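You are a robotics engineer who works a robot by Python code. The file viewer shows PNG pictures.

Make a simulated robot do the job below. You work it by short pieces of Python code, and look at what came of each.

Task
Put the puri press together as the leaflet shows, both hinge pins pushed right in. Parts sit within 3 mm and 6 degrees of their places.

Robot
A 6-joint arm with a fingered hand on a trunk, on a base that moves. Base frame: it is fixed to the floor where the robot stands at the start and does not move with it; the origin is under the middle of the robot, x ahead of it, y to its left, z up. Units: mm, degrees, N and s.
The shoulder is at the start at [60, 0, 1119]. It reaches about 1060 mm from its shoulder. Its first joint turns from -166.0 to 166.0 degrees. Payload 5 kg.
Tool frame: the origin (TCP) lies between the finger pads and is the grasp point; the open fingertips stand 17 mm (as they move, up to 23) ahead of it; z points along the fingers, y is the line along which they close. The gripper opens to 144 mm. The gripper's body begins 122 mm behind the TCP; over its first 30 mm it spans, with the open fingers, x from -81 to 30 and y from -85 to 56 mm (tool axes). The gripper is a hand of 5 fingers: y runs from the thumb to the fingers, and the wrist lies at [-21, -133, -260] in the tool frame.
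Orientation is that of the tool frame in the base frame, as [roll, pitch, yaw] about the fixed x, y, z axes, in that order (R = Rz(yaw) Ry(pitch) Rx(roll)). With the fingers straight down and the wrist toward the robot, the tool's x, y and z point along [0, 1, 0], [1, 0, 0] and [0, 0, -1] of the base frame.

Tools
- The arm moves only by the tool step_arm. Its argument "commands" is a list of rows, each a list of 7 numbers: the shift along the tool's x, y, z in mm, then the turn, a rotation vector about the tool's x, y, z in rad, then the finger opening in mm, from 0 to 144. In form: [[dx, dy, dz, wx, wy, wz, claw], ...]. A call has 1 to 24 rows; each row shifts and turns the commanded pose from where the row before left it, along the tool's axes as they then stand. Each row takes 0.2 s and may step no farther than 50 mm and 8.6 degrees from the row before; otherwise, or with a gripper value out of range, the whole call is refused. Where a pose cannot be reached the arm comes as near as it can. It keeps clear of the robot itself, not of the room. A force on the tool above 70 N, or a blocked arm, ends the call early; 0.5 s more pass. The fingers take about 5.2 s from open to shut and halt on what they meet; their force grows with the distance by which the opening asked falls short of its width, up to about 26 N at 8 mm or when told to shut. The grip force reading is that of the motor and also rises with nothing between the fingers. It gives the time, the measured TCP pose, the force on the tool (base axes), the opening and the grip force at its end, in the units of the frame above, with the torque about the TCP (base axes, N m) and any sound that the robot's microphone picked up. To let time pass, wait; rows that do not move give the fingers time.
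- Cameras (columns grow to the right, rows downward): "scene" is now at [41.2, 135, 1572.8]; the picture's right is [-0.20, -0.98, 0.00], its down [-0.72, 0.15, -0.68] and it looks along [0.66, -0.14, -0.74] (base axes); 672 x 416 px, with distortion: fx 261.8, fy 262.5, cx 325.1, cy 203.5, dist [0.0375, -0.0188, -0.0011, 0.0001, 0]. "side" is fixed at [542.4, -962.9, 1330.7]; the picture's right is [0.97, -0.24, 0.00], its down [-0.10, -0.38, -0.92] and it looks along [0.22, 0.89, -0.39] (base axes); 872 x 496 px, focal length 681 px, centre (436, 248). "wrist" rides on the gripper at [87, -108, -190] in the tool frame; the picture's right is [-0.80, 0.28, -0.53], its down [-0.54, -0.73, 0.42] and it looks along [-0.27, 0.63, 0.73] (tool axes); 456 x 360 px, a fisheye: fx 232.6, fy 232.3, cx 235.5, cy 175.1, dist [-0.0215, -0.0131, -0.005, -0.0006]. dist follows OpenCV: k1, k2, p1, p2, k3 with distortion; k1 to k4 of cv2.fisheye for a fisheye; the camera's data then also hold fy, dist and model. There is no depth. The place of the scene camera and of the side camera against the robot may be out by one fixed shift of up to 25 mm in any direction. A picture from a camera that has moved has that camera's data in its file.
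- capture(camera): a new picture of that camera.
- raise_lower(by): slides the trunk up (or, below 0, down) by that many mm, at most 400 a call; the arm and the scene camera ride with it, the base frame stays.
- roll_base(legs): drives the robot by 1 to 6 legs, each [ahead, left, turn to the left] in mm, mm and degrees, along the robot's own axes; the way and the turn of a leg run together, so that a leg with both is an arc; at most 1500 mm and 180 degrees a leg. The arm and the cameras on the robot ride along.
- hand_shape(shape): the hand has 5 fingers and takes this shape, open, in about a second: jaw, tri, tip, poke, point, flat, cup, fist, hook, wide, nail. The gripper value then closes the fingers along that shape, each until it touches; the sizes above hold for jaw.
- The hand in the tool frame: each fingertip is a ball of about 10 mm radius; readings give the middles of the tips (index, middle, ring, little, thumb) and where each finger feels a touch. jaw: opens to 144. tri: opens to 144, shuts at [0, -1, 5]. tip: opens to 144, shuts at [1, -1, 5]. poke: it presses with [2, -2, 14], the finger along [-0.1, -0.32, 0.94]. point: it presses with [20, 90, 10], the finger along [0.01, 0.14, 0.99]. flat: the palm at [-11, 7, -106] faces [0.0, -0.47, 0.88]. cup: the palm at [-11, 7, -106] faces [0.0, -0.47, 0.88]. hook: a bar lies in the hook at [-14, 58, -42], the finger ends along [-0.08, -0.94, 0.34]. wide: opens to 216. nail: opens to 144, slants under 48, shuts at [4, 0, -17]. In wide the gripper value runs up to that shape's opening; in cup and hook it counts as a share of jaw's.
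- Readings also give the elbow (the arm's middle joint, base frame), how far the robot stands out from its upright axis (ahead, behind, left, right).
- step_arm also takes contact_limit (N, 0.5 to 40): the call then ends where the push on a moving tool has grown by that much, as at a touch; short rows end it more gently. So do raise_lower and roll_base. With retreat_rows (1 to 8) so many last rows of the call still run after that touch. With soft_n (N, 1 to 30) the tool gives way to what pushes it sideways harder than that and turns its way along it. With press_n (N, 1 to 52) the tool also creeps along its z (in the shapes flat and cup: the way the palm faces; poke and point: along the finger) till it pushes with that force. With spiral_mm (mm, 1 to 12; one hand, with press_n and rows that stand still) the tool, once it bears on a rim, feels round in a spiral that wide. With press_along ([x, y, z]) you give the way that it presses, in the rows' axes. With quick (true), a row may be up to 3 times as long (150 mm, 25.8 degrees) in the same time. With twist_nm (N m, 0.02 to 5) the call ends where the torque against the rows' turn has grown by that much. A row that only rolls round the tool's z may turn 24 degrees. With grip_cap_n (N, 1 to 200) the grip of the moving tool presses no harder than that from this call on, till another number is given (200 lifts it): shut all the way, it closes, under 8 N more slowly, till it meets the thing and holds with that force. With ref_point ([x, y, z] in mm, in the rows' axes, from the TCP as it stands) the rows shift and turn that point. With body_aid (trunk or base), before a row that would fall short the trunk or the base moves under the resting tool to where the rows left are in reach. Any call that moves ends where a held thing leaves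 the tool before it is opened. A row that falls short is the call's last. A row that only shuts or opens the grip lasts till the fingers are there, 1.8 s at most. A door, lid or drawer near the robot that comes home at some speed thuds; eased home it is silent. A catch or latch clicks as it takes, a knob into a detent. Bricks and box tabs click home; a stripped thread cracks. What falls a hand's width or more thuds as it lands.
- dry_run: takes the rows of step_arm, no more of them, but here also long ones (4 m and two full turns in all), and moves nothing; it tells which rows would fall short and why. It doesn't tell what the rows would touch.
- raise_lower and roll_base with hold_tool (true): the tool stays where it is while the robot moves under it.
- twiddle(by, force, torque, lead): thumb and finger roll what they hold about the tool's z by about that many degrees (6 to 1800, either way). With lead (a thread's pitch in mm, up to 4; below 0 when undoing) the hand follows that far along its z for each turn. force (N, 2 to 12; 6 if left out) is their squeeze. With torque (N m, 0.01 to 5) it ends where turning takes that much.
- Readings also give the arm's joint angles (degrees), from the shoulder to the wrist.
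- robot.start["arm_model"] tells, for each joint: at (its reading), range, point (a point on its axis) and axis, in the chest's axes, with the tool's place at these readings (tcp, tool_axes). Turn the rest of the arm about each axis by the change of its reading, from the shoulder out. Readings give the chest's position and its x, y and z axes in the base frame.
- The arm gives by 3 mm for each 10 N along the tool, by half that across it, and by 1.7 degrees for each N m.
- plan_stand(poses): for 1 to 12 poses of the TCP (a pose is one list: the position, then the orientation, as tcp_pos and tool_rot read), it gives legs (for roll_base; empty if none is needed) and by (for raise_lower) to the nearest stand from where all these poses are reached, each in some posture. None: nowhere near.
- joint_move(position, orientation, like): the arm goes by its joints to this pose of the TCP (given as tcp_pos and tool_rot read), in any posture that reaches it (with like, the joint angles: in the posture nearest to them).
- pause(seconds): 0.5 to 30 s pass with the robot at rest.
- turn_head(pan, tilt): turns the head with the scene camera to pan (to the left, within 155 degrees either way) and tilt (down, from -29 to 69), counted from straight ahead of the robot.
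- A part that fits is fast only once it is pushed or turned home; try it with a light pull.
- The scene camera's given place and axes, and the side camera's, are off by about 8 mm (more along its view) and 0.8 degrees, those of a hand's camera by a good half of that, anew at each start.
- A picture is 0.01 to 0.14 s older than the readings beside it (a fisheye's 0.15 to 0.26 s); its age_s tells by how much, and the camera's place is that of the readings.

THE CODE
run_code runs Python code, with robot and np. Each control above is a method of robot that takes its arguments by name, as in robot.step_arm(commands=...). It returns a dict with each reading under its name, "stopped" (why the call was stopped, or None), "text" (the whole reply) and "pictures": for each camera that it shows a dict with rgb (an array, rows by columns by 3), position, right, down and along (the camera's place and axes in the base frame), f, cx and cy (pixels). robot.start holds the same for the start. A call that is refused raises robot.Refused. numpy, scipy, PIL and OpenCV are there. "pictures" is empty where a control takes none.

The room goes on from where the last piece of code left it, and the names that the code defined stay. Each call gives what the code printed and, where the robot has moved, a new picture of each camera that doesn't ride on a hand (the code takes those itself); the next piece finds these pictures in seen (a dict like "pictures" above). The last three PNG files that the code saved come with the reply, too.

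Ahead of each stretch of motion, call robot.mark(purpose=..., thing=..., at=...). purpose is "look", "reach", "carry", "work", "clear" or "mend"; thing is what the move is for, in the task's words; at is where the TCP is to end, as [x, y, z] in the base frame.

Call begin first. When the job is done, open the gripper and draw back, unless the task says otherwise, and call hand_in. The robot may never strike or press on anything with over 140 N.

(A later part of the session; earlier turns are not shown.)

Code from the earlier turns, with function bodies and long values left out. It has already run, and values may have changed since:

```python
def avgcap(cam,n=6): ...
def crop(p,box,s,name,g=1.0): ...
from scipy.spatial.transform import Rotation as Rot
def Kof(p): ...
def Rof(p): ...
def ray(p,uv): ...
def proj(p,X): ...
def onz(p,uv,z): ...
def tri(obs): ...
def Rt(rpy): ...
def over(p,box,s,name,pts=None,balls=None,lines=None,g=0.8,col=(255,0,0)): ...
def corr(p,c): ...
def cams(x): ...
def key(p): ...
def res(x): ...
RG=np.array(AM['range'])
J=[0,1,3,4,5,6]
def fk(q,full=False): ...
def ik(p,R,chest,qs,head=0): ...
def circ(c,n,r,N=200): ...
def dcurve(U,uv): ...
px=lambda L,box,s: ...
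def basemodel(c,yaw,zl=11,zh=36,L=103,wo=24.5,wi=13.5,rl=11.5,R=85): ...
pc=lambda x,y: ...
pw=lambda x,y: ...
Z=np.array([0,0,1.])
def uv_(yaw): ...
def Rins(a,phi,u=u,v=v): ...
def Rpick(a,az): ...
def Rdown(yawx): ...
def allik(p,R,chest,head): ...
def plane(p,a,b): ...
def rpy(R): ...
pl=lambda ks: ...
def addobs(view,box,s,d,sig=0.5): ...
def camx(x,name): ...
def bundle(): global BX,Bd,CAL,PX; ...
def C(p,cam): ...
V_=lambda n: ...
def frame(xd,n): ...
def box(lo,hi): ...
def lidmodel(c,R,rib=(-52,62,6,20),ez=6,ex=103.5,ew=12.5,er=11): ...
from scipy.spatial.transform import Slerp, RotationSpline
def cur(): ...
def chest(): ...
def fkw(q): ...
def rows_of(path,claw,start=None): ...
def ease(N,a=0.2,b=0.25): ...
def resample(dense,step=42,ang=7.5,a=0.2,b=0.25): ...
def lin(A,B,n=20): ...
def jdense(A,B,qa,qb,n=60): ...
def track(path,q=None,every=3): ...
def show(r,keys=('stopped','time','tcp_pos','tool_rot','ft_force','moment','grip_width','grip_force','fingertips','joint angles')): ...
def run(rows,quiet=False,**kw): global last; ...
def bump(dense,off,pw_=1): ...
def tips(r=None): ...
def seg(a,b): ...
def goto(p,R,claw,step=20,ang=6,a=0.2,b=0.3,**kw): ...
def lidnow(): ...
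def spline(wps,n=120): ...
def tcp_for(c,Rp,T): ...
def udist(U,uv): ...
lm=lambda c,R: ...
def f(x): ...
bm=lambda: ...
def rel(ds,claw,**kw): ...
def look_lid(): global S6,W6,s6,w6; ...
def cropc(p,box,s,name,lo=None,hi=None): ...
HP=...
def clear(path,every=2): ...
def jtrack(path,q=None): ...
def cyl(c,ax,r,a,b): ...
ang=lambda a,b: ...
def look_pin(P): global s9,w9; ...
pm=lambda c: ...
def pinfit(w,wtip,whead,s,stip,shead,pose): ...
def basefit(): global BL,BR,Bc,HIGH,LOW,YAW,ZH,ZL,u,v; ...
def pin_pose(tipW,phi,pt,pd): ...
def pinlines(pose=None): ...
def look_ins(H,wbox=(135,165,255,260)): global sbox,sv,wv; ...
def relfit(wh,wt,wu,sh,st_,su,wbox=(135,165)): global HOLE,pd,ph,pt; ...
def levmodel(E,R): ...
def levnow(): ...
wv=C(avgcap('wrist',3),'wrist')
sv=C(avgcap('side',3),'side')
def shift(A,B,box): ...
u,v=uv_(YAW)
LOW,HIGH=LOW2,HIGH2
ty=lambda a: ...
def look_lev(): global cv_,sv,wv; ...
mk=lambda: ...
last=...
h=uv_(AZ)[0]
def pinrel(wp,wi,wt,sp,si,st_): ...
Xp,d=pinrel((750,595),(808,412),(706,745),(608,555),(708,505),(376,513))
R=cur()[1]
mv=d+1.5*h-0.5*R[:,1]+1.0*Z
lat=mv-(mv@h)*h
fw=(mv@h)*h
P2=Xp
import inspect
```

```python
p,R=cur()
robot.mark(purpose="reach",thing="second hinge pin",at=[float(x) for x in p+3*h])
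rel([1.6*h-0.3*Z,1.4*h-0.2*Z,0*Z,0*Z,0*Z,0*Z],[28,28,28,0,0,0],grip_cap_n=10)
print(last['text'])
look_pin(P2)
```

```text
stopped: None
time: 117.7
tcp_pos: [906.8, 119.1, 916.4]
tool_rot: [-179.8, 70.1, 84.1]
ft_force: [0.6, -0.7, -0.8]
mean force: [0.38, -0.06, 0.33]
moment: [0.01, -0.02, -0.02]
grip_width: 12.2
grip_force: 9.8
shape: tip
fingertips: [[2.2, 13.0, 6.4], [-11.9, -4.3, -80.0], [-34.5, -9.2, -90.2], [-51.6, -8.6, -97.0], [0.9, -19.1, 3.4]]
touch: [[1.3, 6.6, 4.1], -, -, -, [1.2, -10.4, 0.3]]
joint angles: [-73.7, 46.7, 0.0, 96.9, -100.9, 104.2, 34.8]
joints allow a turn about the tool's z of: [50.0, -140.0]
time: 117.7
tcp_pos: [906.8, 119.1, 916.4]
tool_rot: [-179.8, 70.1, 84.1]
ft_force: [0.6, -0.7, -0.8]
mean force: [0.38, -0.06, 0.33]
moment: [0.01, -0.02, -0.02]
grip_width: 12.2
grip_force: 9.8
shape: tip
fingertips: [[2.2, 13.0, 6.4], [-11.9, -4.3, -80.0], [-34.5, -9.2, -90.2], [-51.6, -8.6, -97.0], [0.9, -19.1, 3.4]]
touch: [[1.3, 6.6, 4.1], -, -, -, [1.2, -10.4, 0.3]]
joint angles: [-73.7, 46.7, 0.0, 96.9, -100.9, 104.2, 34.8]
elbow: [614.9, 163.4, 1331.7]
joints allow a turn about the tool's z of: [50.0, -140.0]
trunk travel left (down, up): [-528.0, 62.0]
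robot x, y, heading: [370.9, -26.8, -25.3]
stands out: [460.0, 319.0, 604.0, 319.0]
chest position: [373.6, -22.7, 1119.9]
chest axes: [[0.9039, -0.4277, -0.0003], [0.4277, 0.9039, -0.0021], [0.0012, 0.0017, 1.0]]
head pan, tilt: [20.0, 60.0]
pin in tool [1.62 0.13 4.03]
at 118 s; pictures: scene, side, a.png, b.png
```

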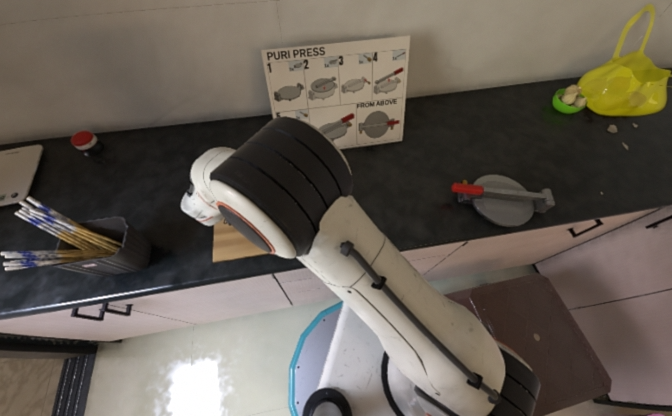

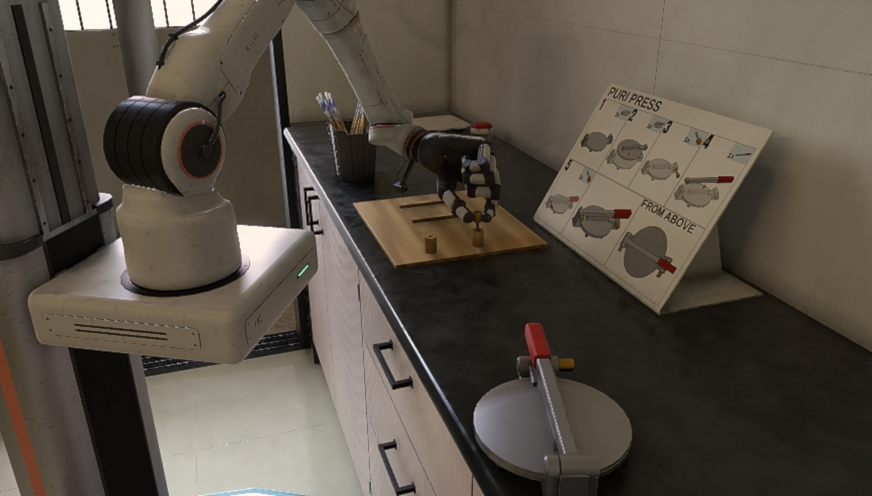

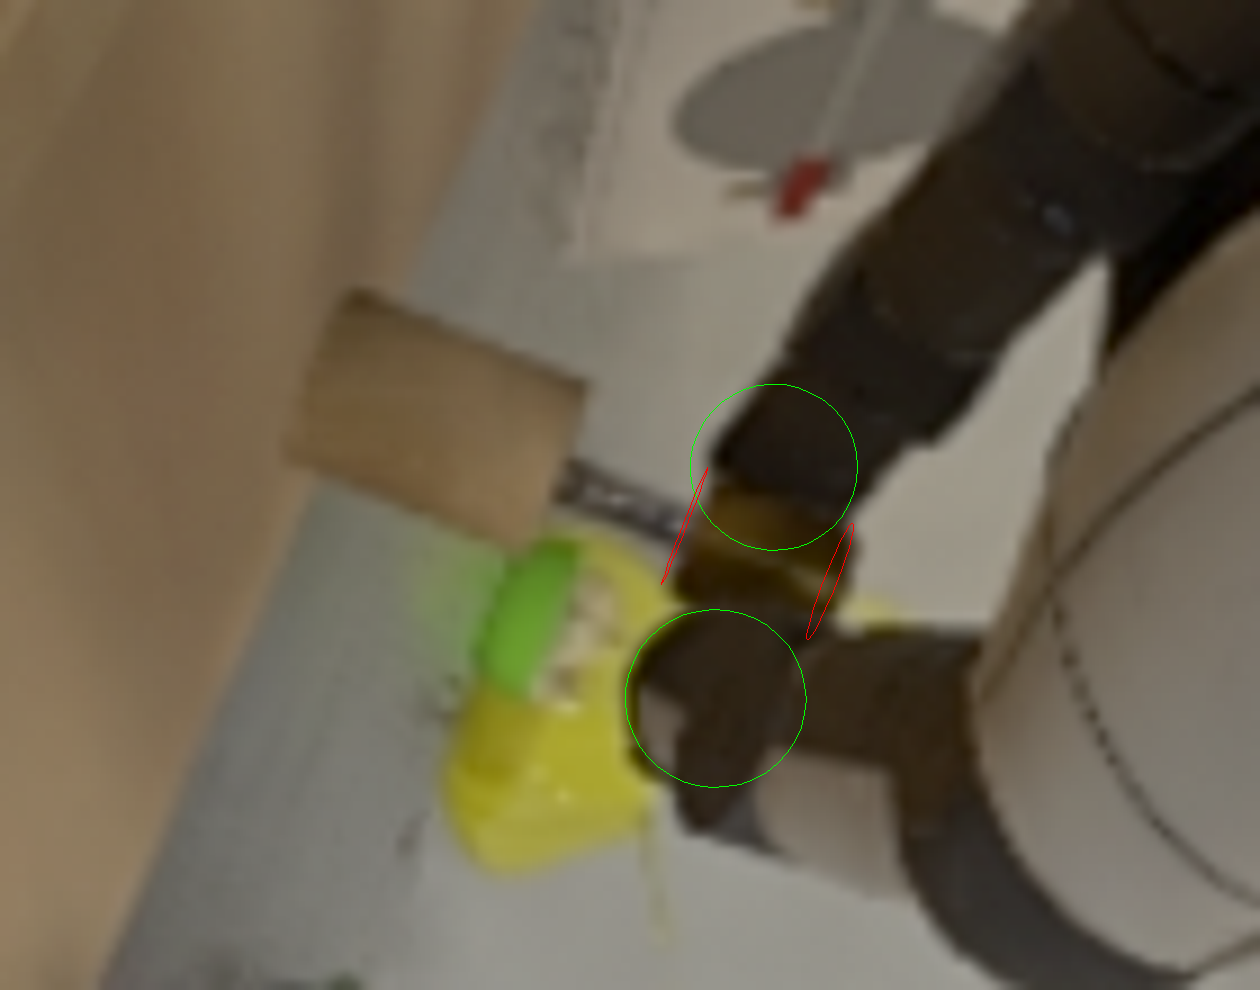

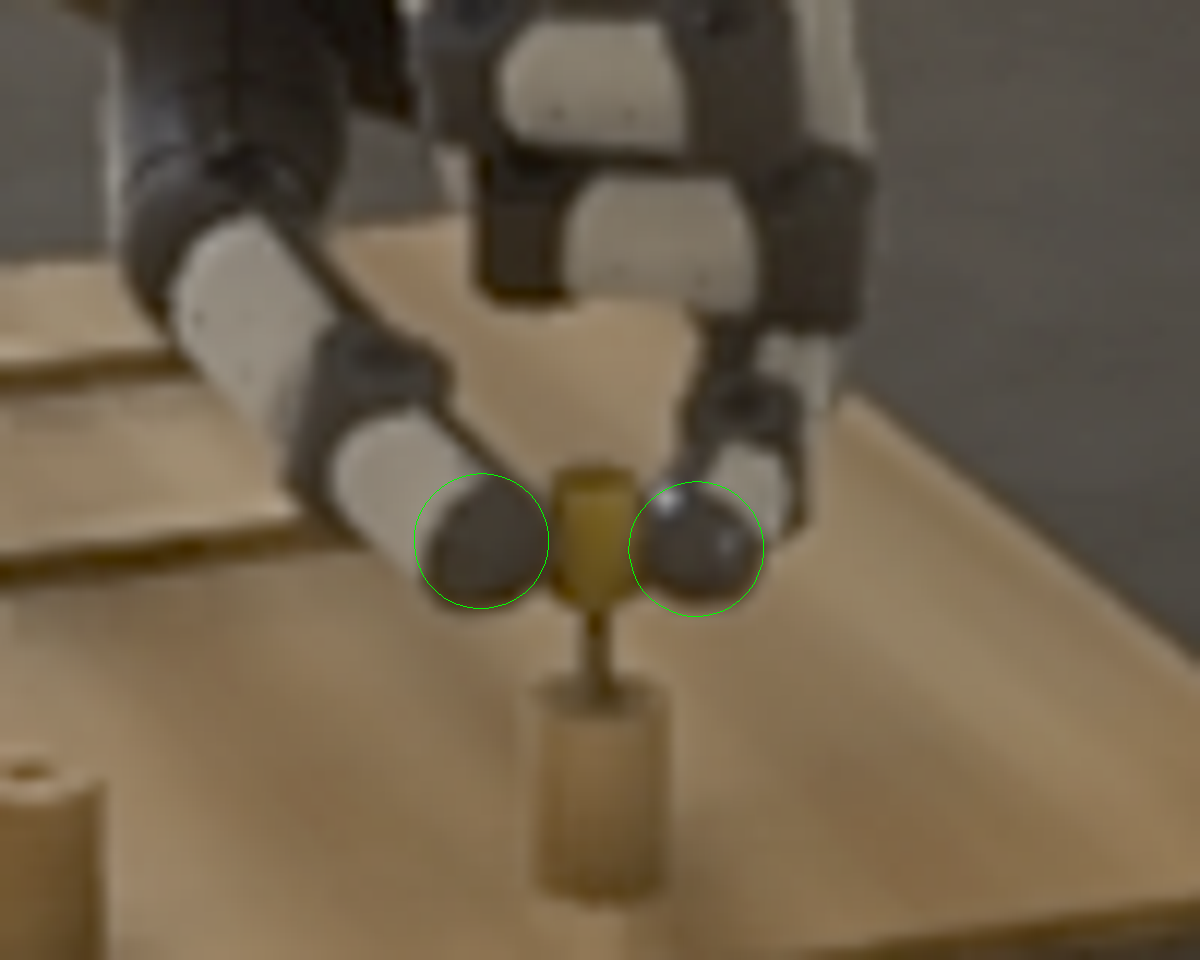

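```python
p,R=cur()
robot.mark(purpose="carry",thing="second hinge pin",at=[float(x) for x in p+44*Z])
rel([2*Z,4*Z,6*Z,7*Z,8*Z,8*Z,6*Z,3*Z],0)
w10=C(avgcap('wrist',8),'wrist'); s10=C(avgcap('side',8),'side'); pose10=cur()
cropc(w10,(165,175,275,255),11,'a.png'); cropc(s10,(430,165,530,255),11,'b.png')
```

```text
stopped: None
time: 119.6
tcp_pos: [906.5, 117.7, 960.5]
tool_rot: [-179.8, 70.1, 84.2]
ft_force: [0.0, 0.1, -0.2]
moment: [0.0, -0.01, 0.02]
grip_width: 12.2
grip_force: 10.5
shape: tip
fingertips: [[2.1, 12.2, 5.8], [-12.4, -3.6, -83.3], [-35.6, -7.2, -92.7], [-52.1, -8.3, -100.3], [0.9, -19.1, 3.4]]
touch: [[1.7, 5.2, 3.8], -, -, -, [1.4, -10.2, 0.7]]
joint angles: [-73.7, 41.4, 0.0, 98.3, -101.6, 106.1, 30.3]
joints allow a turn about the tool's z of: [50.0, -140.0]
at 120 s; pictures: scene, side, a.png, b.png
```

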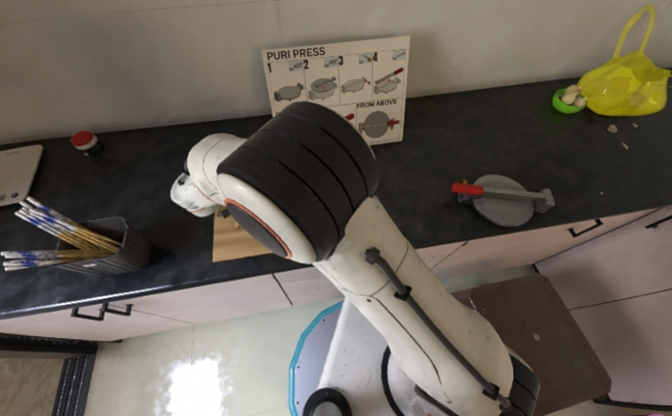

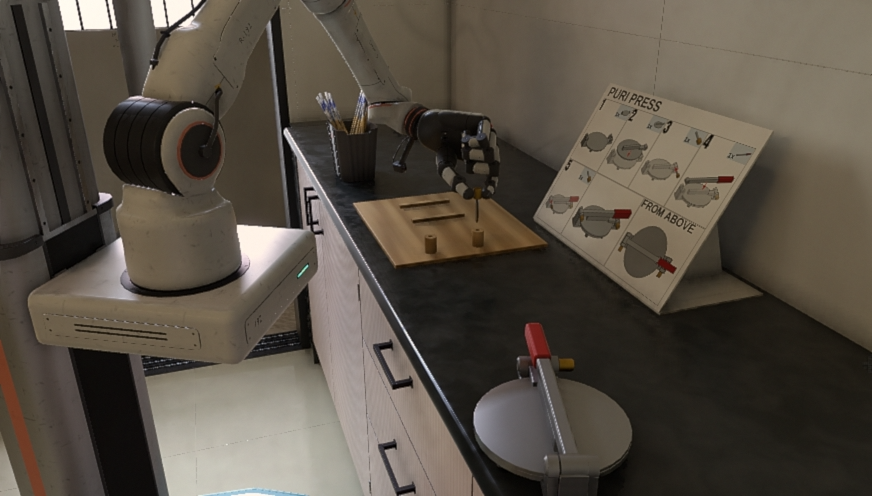

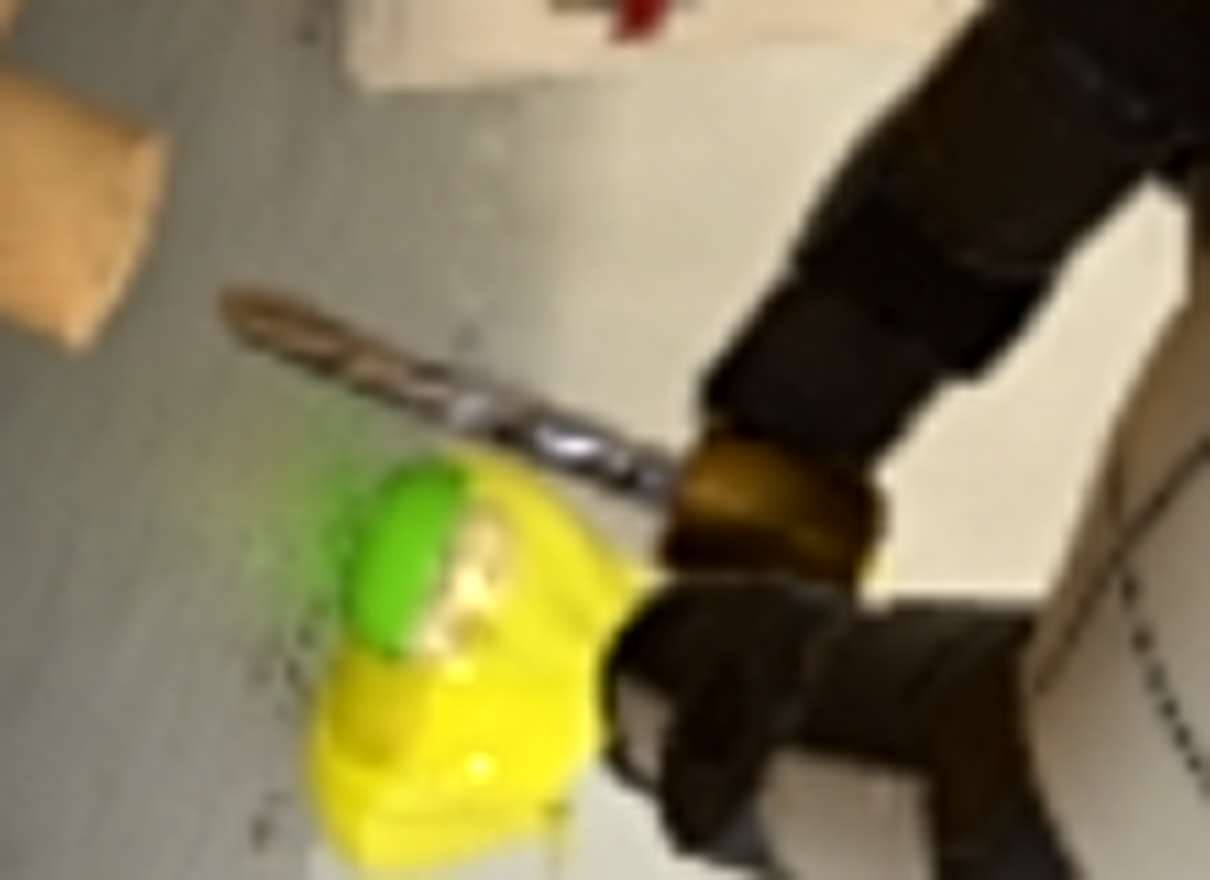

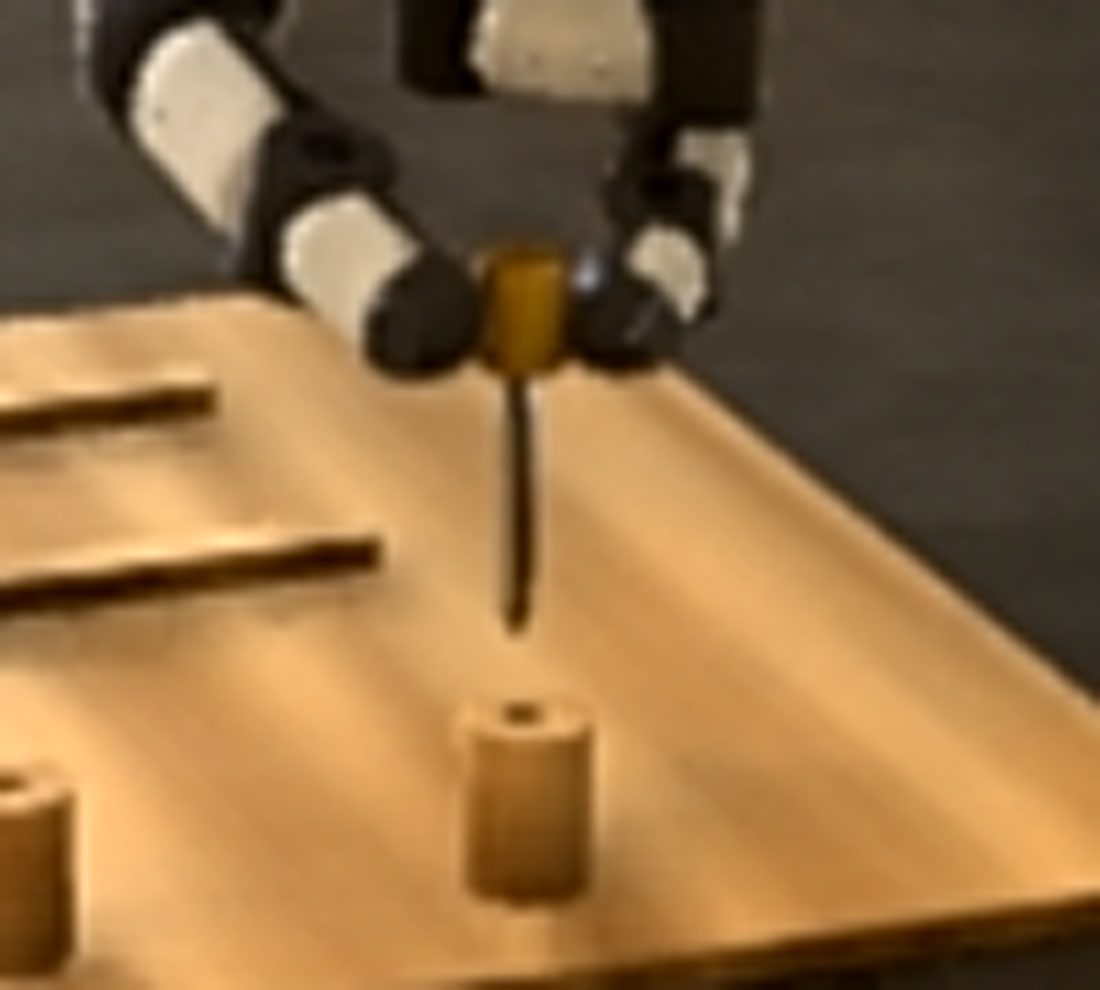

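```python
pt,ph,pd=pinfit(w10,px((222,300),(165,175),11),px((765,530),(165,175),11),s10,px((514,634),(430,165),11),px((524,312),(430,165),11),pose10)
```

```text
tip [53.63 -2.69 20.44] [array([-0.4,  0.1]), array([ 0.2, -0.2])] head [ 0.61 -2.72  3.48] [array([-0.1,  0. ]), array([ 0. , -0.1])] len 55.66785041770292 dir [0.95 0.   0.3 ]
at 120 s; pictures: none, as the robot has not moved
```

```python
p,R=cur(); c,hd=chest(); M=np.array([u,v,Z]).T
print(RG[J].T)
for phi in (25,30,35,40,45,50,55,60,70):
    pe,Re=pin_pose(HIGH+36*v+10*Z,phi,pt,pd)
    Rm=Slerp([0,1],Rot.from_matrix([R,Re]))(0.42).as_matrix()
    path=resample(spline([(p,R),([915,-150,1000],Rm),(pe,Re)]),step=32,ang=6.3)
    Q,em=jtrack(path)
    pf,Rf=pin_pose(HIGH+(24-47)*v,phi,pt,pd); qf,ef=ik(pf,Rf,c,Q[-1],hd)
    print(phi,len(path),'err',round(em,1),Q[-1][J].round(),'maxstep',np.abs(np.diff(Q,axis=0)).max().round(1),'final',qf[J].round(),round(ef,1))
    print('   tool axes in uvz',(M.T@Rf).T.round(2).tolist(),'wrist',((pf+Rf@[-21,-133,-260]-HIGH)@M).round(),'cam',((pf+Rf@[87,-108,-190]-HIGH)@M).round())
print(HP)
```

```text
[[-164.  -84.    2. -164. -164. -172.]
 [ 164.  118.  147.  164.  164.  172.]]
25 26 err 0.0 [  18.   77.   14.  -48.  138. -162.] maxstep 19.2 final [  20.   56.   54.  -31.  108. -148.] 0.0
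   tool axes in uvz [[0.13, -0.95, 0.28], [0.91, -0.0, -0.42], [-0.4, -0.3, -0.86]] wrist [-15. 134. 277.] cam [ -6.   9. 235.]
30 26 err 0.0 [  16.   68.   32.  -40.  120. -149.] maxstep 17.4 final [  19.   53.   59.  -31.  101. -142.] 0.0
   tool axes in uvz [[0.15, -0.95, 0.26], [0.87, -0.0, -0.5], [-0.48, -0.3, -0.82]] wrist [  9. 134. 277.] cam [ 14.   9. 235.]
35 26 err 0.0 [  15.   63.   40.  -39.  111. -142.] maxstep 15.8 final [  17.   51.   63.  -33.   95. -136.] 0.0
   tool axes in uvz [[0.17, -0.95, 0.25], [0.82, -0.0, -0.57], [-0.55, -0.3, -0.78]] wrist [ 33. 134. 275.] cam [ 35.   9. 233.]
40 26 err 0.0 [  13.   60.   46.  -40.  104. -135.] maxstep 14.3 final [  15.   49.   67.  -35.   90. -130.] 0.0
   tool axes in uvz [[0.2, -0.95, 0.23], [0.77, -0.0, -0.64], [-0.61, -0.3, -0.73]] wrist [ 57. 134. 271.] cam [ 55.   9. 229.]
45 26 err 0.0 [  11.   58.   51.  -42.   99. -129.] maxstep 13.0 final [  13.   48.   70.  -37.   86. -123.] 0.0
   tool axes in uvz [[0.22, -0.95, 0.22], [0.71, -0.0, -0.71], [-0.67, -0.3, -0.67]] wrist [ 81. 134. 265.] cam [ 74.   9. 223.]
50 26 err 0.0 [  10.   57.   55.  -44.   94. -123.] maxstep 11.8 final [  12.   47.   73.  -41.   82. -117.] 0.0
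   tool axes in uvz [[0.23, -0.95, 0.2], [0.64, -0.0, -0.77], [-0.73, -0.3, -0.61]] wrist [103. 134. 257.] cam [ 94.   9. 216.]
55 26 err 0.0 [   8.   56.   58.  -48.   90. -117.] maxstep 10.8 final [  10.   46.   76.  -45.   79. -111.] 0.0
   tool axes in uvz [[0.25, -0.95, 0.18], [0.57, -0.0, -0.82], [-0.78, -0.3, -0.55]] wrist [125. 134. 247.] cam [112.   9. 207.]
60 26 err 0.0 [   6.   55.   61.  -51.   88. -111.] maxstep 9.9 final [   8.   46.   78.  -49.   77. -104.] 0.0
   tool axes in uvz [[0.26, -0.95, 0.15], [0.5, -0.0, -0.87], [-0.82, -0.3, -0.48]] wrist [147. 134. 235.] cam [130.   9. 196.]
70 26 err 0.0 [  3.  55.  65. -60.  85. -99.] maxstep 8.4 final [  5.  47.  81. -59.  75. -91.] 0.0
   tool axes in uvz [[0.29, -0.95, 0.1], [0.34, -0.0, -0.94], [-0.9, -0.3, -0.33]] wrist [185. 134. 206.] cam [162.   9. 171.]
[[ 110. -120. -208.]
 [  95. -108. -185.]
 [ 100. -135. -200.]
 [  34.   30.  -80.]
 [  34.  -50. -100.]
 [  10.  -94.   10.]
 [  10.   91.   10.]
 [ -82.    0. -100.]]
at 120 s; pictures: none, as the robot has not moved
```

```python
phi=39
pe,Re=pin_pose(HIGH+36*v+8*Z,phi,pt,pd); print(pe)
Rm=Slerp([0,1],Rot.from_matrix([R,Re]))(0.5).as_matrix()
path=resample(spline([(p,R),([915,-200,1005],Rm),(pe,Re)]),step=32,ang=6.3,a=0.25,b=0.35)
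Q,em=jtrack(path); print(len(path),em,np.abs(np.diff(Q,axis=0)).max(0))
for i,(a,b) in enumerate(path):
    print(i,a.round(),'tip',(a+b@pt).round(),'tip uvz',((a+b@pt-HIGH)@M).round(),'knuckle',(a+b@[-40,58,-70]).round(),'wrist',(a+b@[-21,-133,-260]).round(),Q[i+1][J].round())
rows=rows_of(path,0)
print(robot.dry_run(commands=rows_of(path[1::2]+[path[-1]],0))['text'])
```

```text
[ 891.52 -531.19  912.25]
28 9.836909296290351e-12 [ 6.14  4.81  0.    6.02  9.33  7.16 14.36]
0 [907. 111. 963.] tip [903. 111. 905.] tip uvz [631. -48.   2.] knuckle [ 971.  157. 1024.] wrist [ 799.  360. 1075.] [ -73.   40.  100. -101.  104.   31.]
1 [908. 101. 966.] tip [903. 102. 909.] tip uvz [622. -46.   5.] knuckle [ 972.  147. 1026.] wrist [ 800.  347. 1084.] [ -72.   38.  102. -100.  102.   31.]
2 [909.  87. 970.] tip [902.  89. 913.] tip uvz [609. -44.  10.] knuckle [ 974.  132. 1030.] wrist [ 801.  329. 1096.] [-71.  35. 105. -99.  98.  31.]
3 [910.  70. 975.] tip [901.  73. 919.] tip uvz [593. -41.  15.] knuckle [ 977.  114. 1033.] wrist [ 803.  306. 1111.] [-69.  32. 108. -97.  94.  31.]
4 [911.  48. 981.] tip [900.  52. 925.] tip uvz [573. -37.  21.] knuckle [ 979.   92. 1037.] wrist [ 805.  278. 1128.] [-66.  28. 111. -95.  89.  30.]
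5 [912.  22. 987.] tip [898.  28. 931.] tip uvz [549. -34.  28.] knuckle [ 982.   66. 1041.] wrist [ 809.  244. 1148.] [-63.  24. 115. -93.  83.  28.]
6 [913.  -7. 992.] tip [895.   1. 938.] tip uvz [522. -29.  34.] knuckle [ 985.   37. 1044.] wrist [ 814.  204. 1168.] [-58.  19. 118. -90.  76.  25.]
7 [914. -39. 996.] tip [892. -29. 944.] tip uvz [492. -25.  41.] knuckle [ 988.    5. 1046.] wrist [ 820.  161. 1188.] [-53.  15. 120. -86.  69.  20.]
8 [ 914.  -71. 1000.] tip [889. -60. 949.] tip uvz [461. -21.  46.] knuckle [ 990.  -27. 1046.] wrist [ 828.  118. 1206.] [-48.  11. 122. -82.  62.  14.]
9 [ 915. -103. 1002.] tip [886. -90. 954.] tip uvz [431. -17.  51.] knuckle [ 992.  -59. 1046.] wrist [ 836.   73. 1222.] [-42.   9. 123. -76.  56.   6.]
10 [ 915. -135. 1004.] tip [ 883. -121.  958.] tip uvz [400. -13.  55.] knuckle [ 994.  -90. 1044.] wrist [ 846.   29. 1236.] [-36.   7. 122. -68.  51.  -5.]
11 [ 915. -167. 1005.] tip [ 880. -153.  962.] tip uvz [369.  -8.  59.] knuckle [ 995. -122. 1042.] wrist [ 857.  -16. 1248.] [-30.   7. 121. -60.  47. -18.]
12 [ 915. -200. 1005.] tip [ 876. -184.  965.] tip uvz [338.  -4.  62.] knuckle [ 996. -153. 1039.] wrist [ 869.  -61. 1259.] [-24.   7. 118. -50.  46. -32.]
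13 [ 915. -232. 1004.] tip [ 873. -216.  968.] tip uvz [306.   1.  64.] knuckle [ 996. -184. 1035.] wrist [ 881. -106. 1266.] [-18.   9. 115. -42.  46. -46.]
14 [ 914. -264. 1001.] tip [ 870. -247.  968.] tip uvz [275.   5.  64.] knuckle [ 996. -215. 1029.] wrist [ 893. -150. 1270.] [-13.  12. 111. -35.  48. -60.]
15 [ 913. -295.  996.] tip [ 866. -279.  966.] tip uvz [243.   9.  63.] knuckle [ 995. -245. 1021.] wrist [ 905. -194. 1270.] [ -8.  15. 107. -30.  52. -72.]
16 [ 911. -327.  989.] tip [ 862. -311.  963.] tip uvz [211.  12.  60.] knuckle [ 993. -275. 1011.] wrist [ 918. -237. 1268.] [ -4.  19. 102. -27.  56. -82.]
17 [ 909. -358.  981.] tip [ 858. -342.  959.] tip uvz [180.  16.  55.] knuckle [ 990. -305. 1000.] wrist [ 930. -279. 1262.] [ -1.  23.  96. -25.  61. -91.]
18 [ 906. -388.  972.] tip [ 854. -373.  953.] tip uvz [149.  19.  50.] knuckle [ 988. -333.  989.] wrist [ 942. -320. 1254.] [  3.  28.  90. -25.  67. -99.]
19 [ 904. -414.  963.] tip [ 851. -400.  947.] tip uvz [122.  22.  44.] knuckle [ 985. -358.  977.] wrist [ 953. -356. 1245.] [   5.   33.   84.  -26.   72. -106.]
20 [ 902. -438.  953.] tip [ 847. -425.  941.] tip uvz [97. 25. 38.] knuckle [ 982. -381.  966.] wrist [ 963. -388. 1235.] [   7.   38.   78.  -27.   78. -112.]
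21 [ 900. -460.  945.] tip [ 844. -447.  935.] tip uvz [75. 28. 32.] knuckle [ 979. -401.  956.] wrist [ 971. -415. 1225.] [   9.   42.   72.  -29.   83. -117.]
22 [ 898. -478.  937.] tip [ 842. -466.  930.] tip uvz [56. 30. 26.] knuckle [ 976. -418.  946.] wrist [ 979. -439. 1216.] [  10.   46.   66.  -31.   87. -121.]
23 [ 896. -494.  930.] tip [ 840. -482.  925.] tip uvz [39. 31. 21.] knuckle [ 974. -433.  938.] wrist [ 985. -460. 1207.] [  11.   50.   61.  -33.   92. -125.]
24 [ 894. -507.  924.] tip [ 838. -496.  920.] tip uvz [25. 33. 17.] knuckle [ 972. -445.  931.] wrist [ 990. -477. 1199.] [  12.   53.   56.  -35.   96. -129.]
25 [ 893. -518.  919.] tip [ 837. -507.  916.] tip uvz [14. 34. 13.] knuckle [ 970. -455.  926.] wrist [ 994. -490. 1192.] [  13.   57.   52.  -37.  100. -132.]
26 [ 892. -526.  915.] tip [ 836. -516.  914.] tip uvz [ 6. 35. 10.] knuckle [ 969. -463.  921.] wrist [ 997. -501. 1187.] [  13.   59.   48.  -38.  103. -134.]
27 [ 892. -531.  912.] tip [ 835. -522.  912.] tip uvz [ 0. 36.  8.] knuckle [ 968. -468.  918.] wrist [ 999. -508. 1183.] [  13.   61.   45.  -40.  105. -136.]
every row is in reach
fingertips at the last pose, as now bent (base frame): [[888.0, -523.0, 899.0], [937.0, -495.0, 971.0], [961.0, -503.0, 975.0], [978.0, -507.0, 977.0], [886.0, -546.0, 920.0]]
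at 120 s; pictures: scene, side
```

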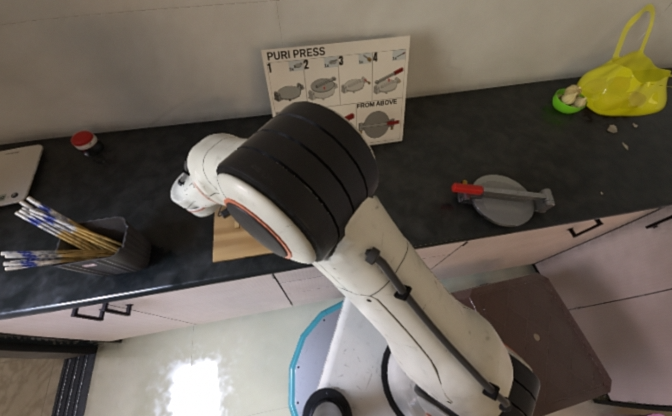

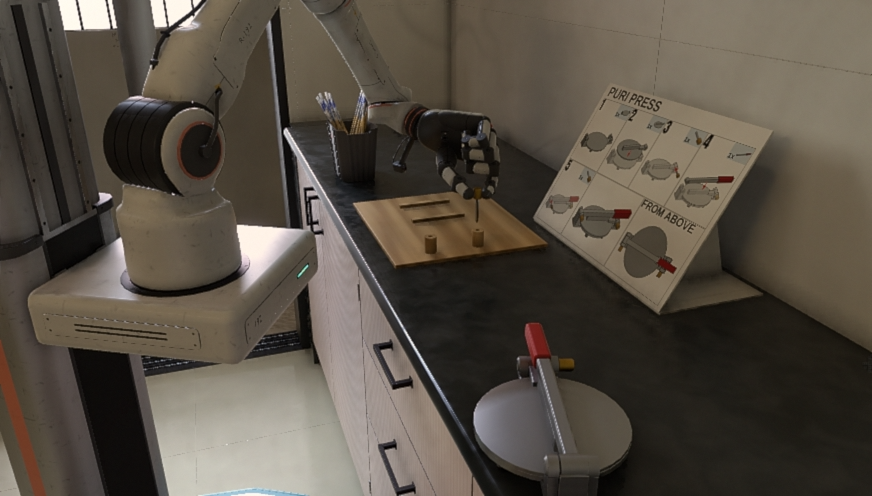

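```python
La,Lb=onz(s10,(535,220),853),onz(s10,(660,312),853); print('leaflet foot',La,Lb)
path=resample(spline([(p,R),([912,-200,1000],Rm),(pe,Re)]),step=37,ang=7.2,a=0.22,b=0.33)
print(len(path))
n=np.cross(Lb-La,Z); n/=np.linalg.norm(n); n*=np.sign(-n[0])
dmin=min(((a+b@k)-La)@n for a,b in path for k in ([-40,58,-70],[-82,40,-80])); print('clear of leaflet foot line',dmin)
assert len(path)<=24 and dmin>-20
robot.mark(purpose="carry",thing="second hinge pin",at=[float(x) for x in pe])
run(rows_of(path,0))
look_ins(HIGH)
```

```text
leaflet foot [1060.22  223.7   853.  ] [1095.26 -185.38  853.  ]
24
clear of leaflet foot line 86.818559294273
stopped: None
time: 125.5
tcp_pos: [891.2, -530.6, 909.2]
tool_rot: [-139.6, -13.5, 154.6]
ft_force: [-0.6, -0.2, -0.1]
moment: [0.01, 0.0, 0.02]
grip_width: 11.3
grip_force: 9.9
shape: tip
fingertips: [[0.7, 12.6, 5.6], [-12.4, -3.6, -83.3], [-35.2, -6.1, -93.2], [-52.1, -8.3, -100.3], [0.9, -17.8, 4.1]]
touch: [[2.0, 6.0, 4.0], -, -, -, [1.0, -9.8, 2.2]]
joint angles: [13.2, 59.9, 0.0, 46.8, -38.7, 103.4, -134.7]
joints allow a turn about the tool's z of: [70.0, -10.0]
sbox (np.int64(544), np.int64(415), np.int64(674), np.int64(495))
at 126 s; pictures: scene, side, a.png, b.png, c.png
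```

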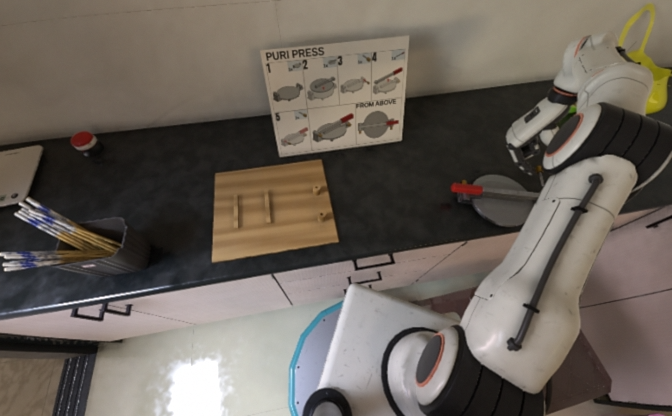

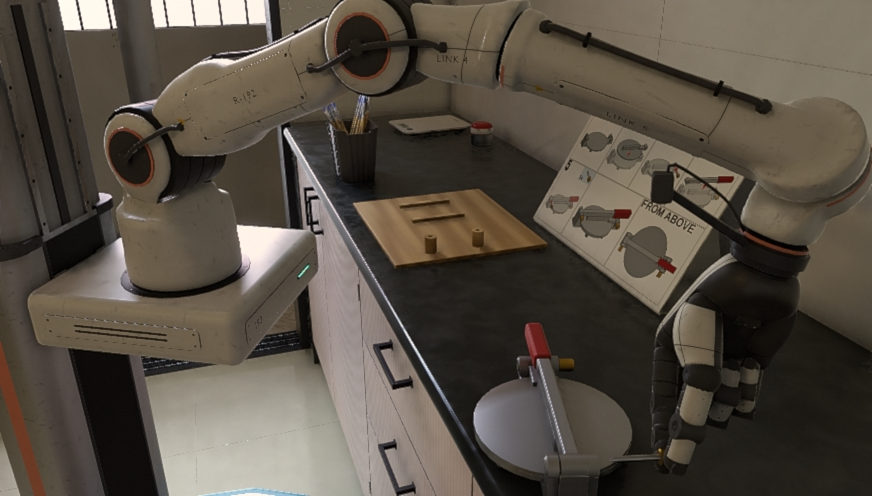

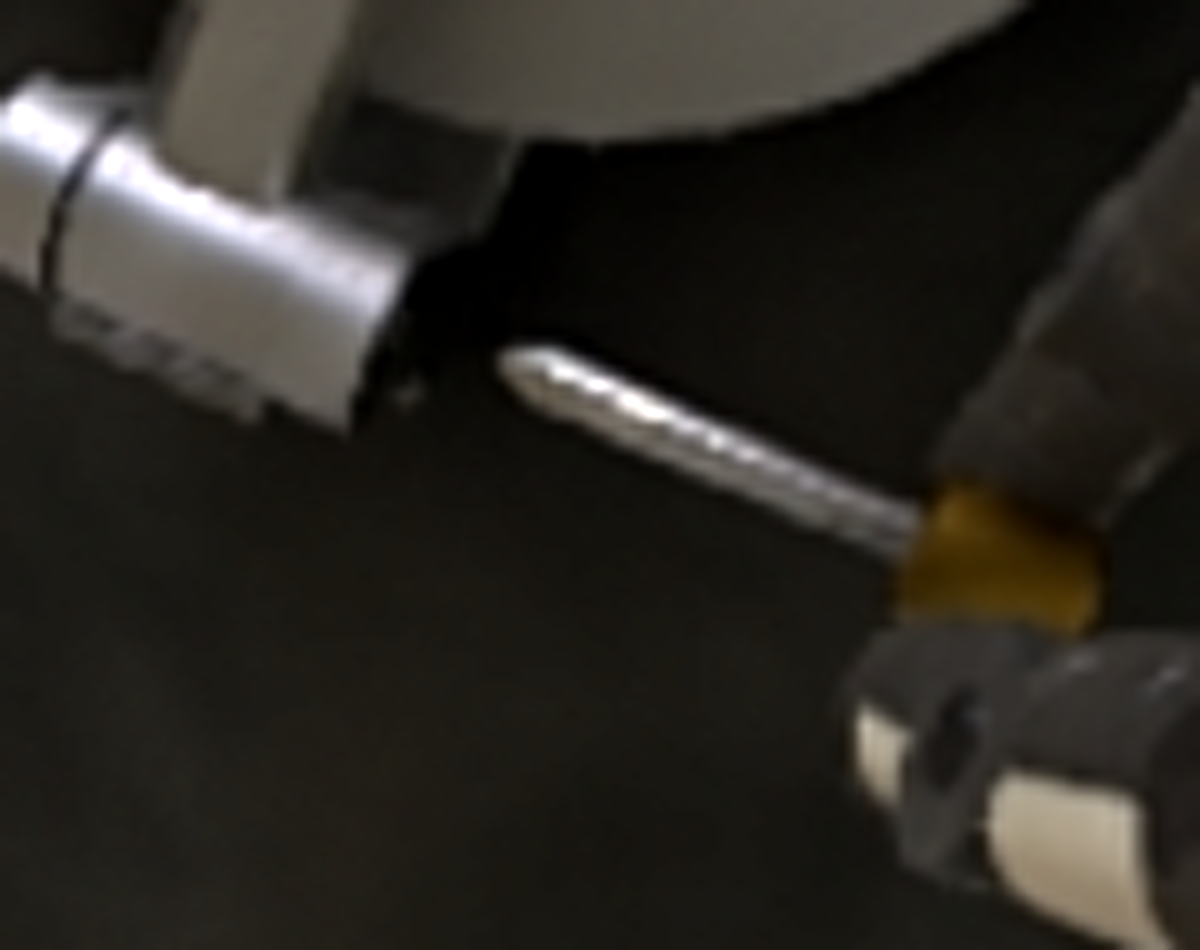

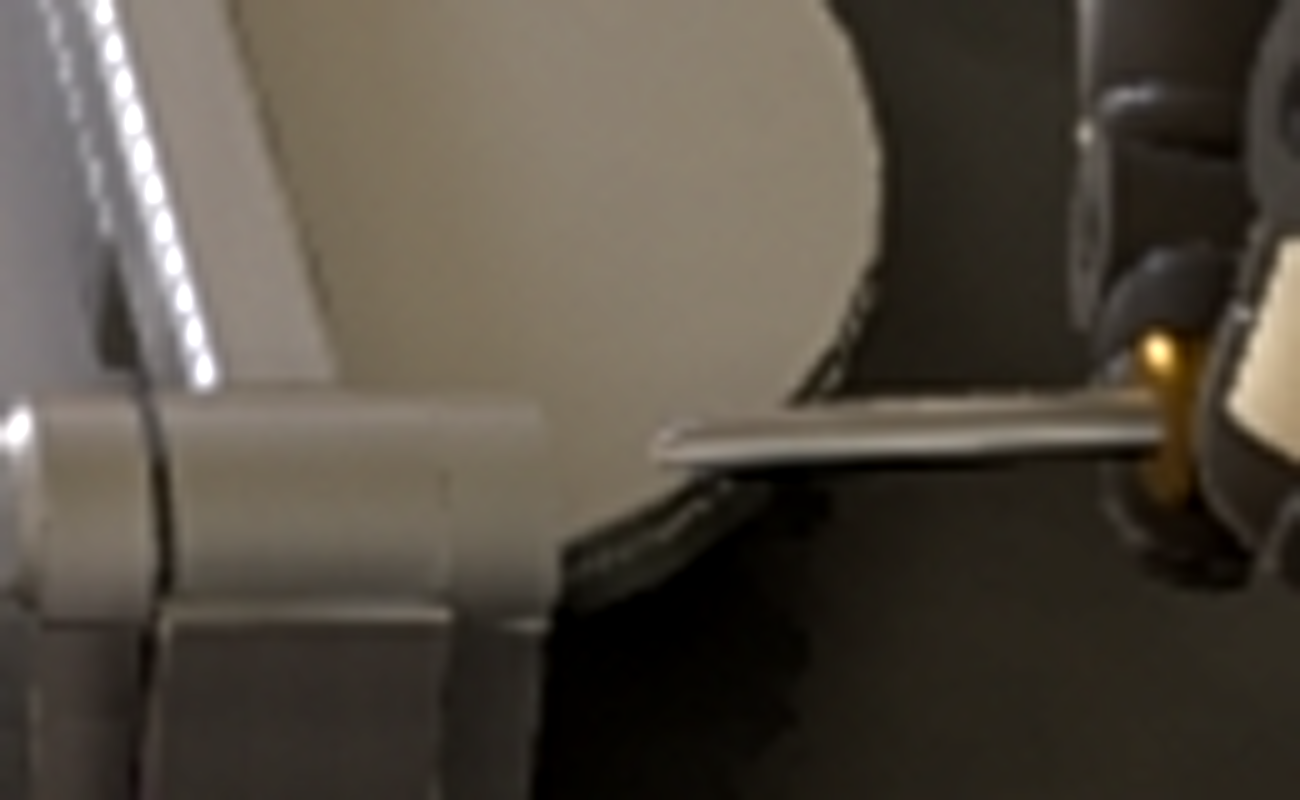

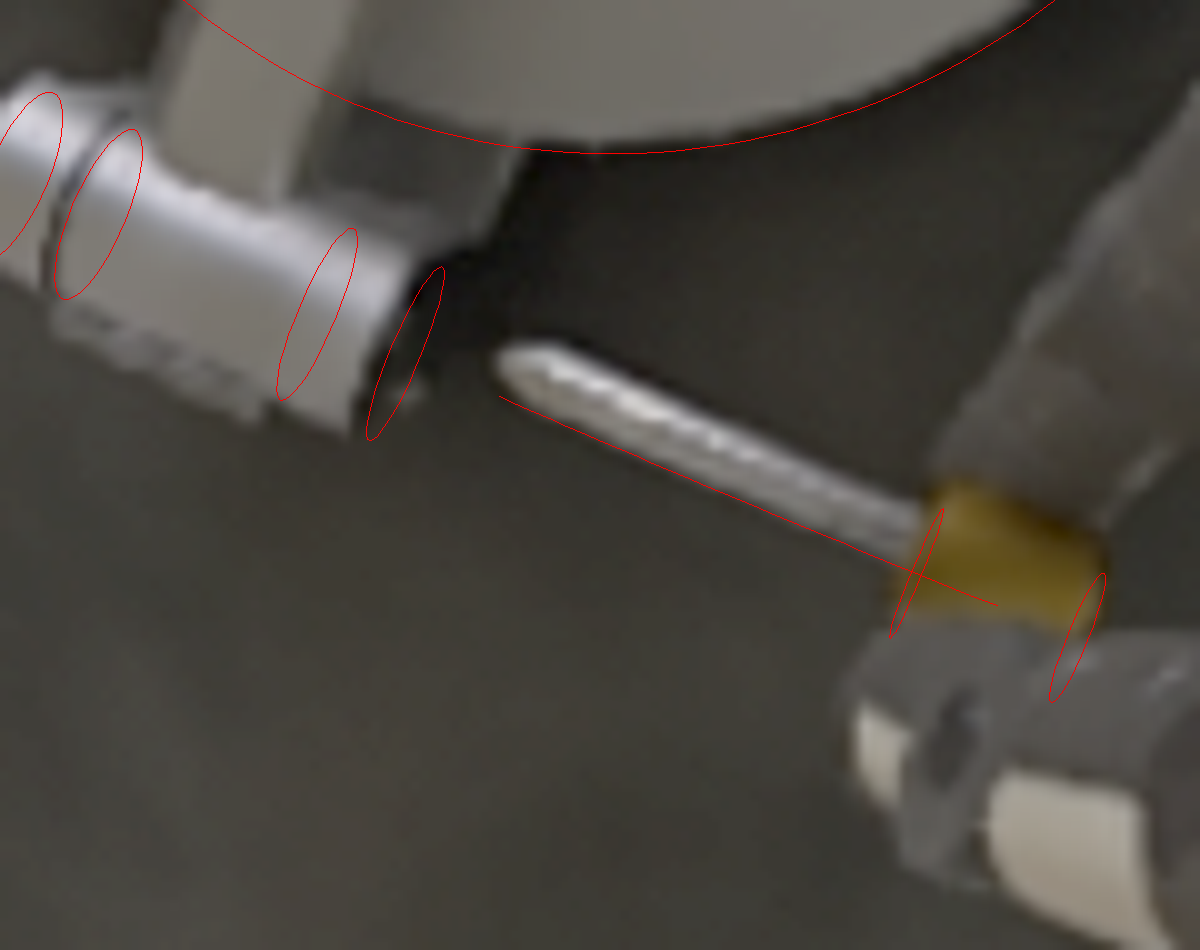

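```python
relfit((388,345),(497,360),(915,538),(533,510),(653,446),(1160,420))
def circ(c,r,n=60):
    a=np.linspace(0,2*np.pi,n); return c+r*(np.outer(np.cos(a),u)+np.outer(np.sin(a),Z))
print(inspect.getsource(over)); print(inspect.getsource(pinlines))
L=[circ(HOLE-k*v,10) for k in (0,10,38,48)]+[circ(HOLE,3)]
over(wv,(135,165,215,225),15,'a.png',lines=L+pinlines(),g=0.45)
over(sv,(540,440,630,496),14,'b.png',lines=L+pinlines(),g=0.7)
```

```text
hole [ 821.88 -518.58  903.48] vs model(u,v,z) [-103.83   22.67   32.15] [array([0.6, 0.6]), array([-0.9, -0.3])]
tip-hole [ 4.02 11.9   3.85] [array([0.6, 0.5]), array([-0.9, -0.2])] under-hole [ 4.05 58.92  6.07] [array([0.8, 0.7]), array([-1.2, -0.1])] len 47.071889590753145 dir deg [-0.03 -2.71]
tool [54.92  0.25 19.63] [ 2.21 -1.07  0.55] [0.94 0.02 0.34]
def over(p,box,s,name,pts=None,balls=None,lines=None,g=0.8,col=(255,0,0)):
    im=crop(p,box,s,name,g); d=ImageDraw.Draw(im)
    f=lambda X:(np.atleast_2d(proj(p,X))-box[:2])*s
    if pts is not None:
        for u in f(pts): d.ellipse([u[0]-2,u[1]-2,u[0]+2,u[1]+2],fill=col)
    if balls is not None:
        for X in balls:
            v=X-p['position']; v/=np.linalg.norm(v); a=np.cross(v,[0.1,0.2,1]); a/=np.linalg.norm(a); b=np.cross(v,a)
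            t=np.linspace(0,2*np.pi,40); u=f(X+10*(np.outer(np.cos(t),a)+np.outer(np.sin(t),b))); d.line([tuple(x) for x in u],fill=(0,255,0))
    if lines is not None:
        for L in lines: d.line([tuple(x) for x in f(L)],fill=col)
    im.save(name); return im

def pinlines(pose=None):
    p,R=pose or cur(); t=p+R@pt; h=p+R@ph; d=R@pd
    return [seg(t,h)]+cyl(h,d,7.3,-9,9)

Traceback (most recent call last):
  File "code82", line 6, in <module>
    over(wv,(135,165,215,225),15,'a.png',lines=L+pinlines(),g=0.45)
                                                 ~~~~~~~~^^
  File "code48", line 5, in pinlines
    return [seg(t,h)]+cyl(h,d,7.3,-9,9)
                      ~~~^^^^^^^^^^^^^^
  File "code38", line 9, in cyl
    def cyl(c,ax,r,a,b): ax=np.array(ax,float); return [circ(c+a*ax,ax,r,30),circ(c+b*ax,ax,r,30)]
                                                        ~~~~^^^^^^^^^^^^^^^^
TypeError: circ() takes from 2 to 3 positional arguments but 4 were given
at 126 s; pictures: none, as the robot has not moved
```

```python
def circ(c,ax,r,n=60):
    ax=np.array(ax,float); ax=ax/np.linalg.norm(ax); a=np.cross(ax,[0.11,0.23,0.97]); a/=np.linalg.norm(a); b=np.cross(ax,a)
    t=np.linspace(0,2*np.pi,n); return np.array(c)+r*(np.outer(np.cos(t),a)+np.outer(np.sin(t),b))
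def ovl():
    L=[circ(HOLE-k*v,v,10) for k in (0,10,38,48)]+[circ(HOLE,v,3),np.array([HOLE+k*v for k in np.linspace(-48,70,30)])]
    over(wv,(130,165,240,235),12,'a.png',lines=L+pinlines(),g=0.45)
    over(sv,(540,436,670,496),11,'b.png',lines=L+pinlines(),g=0.7)
ovl()
```

```text
at 126 s; pictures: a.png, b.png
```

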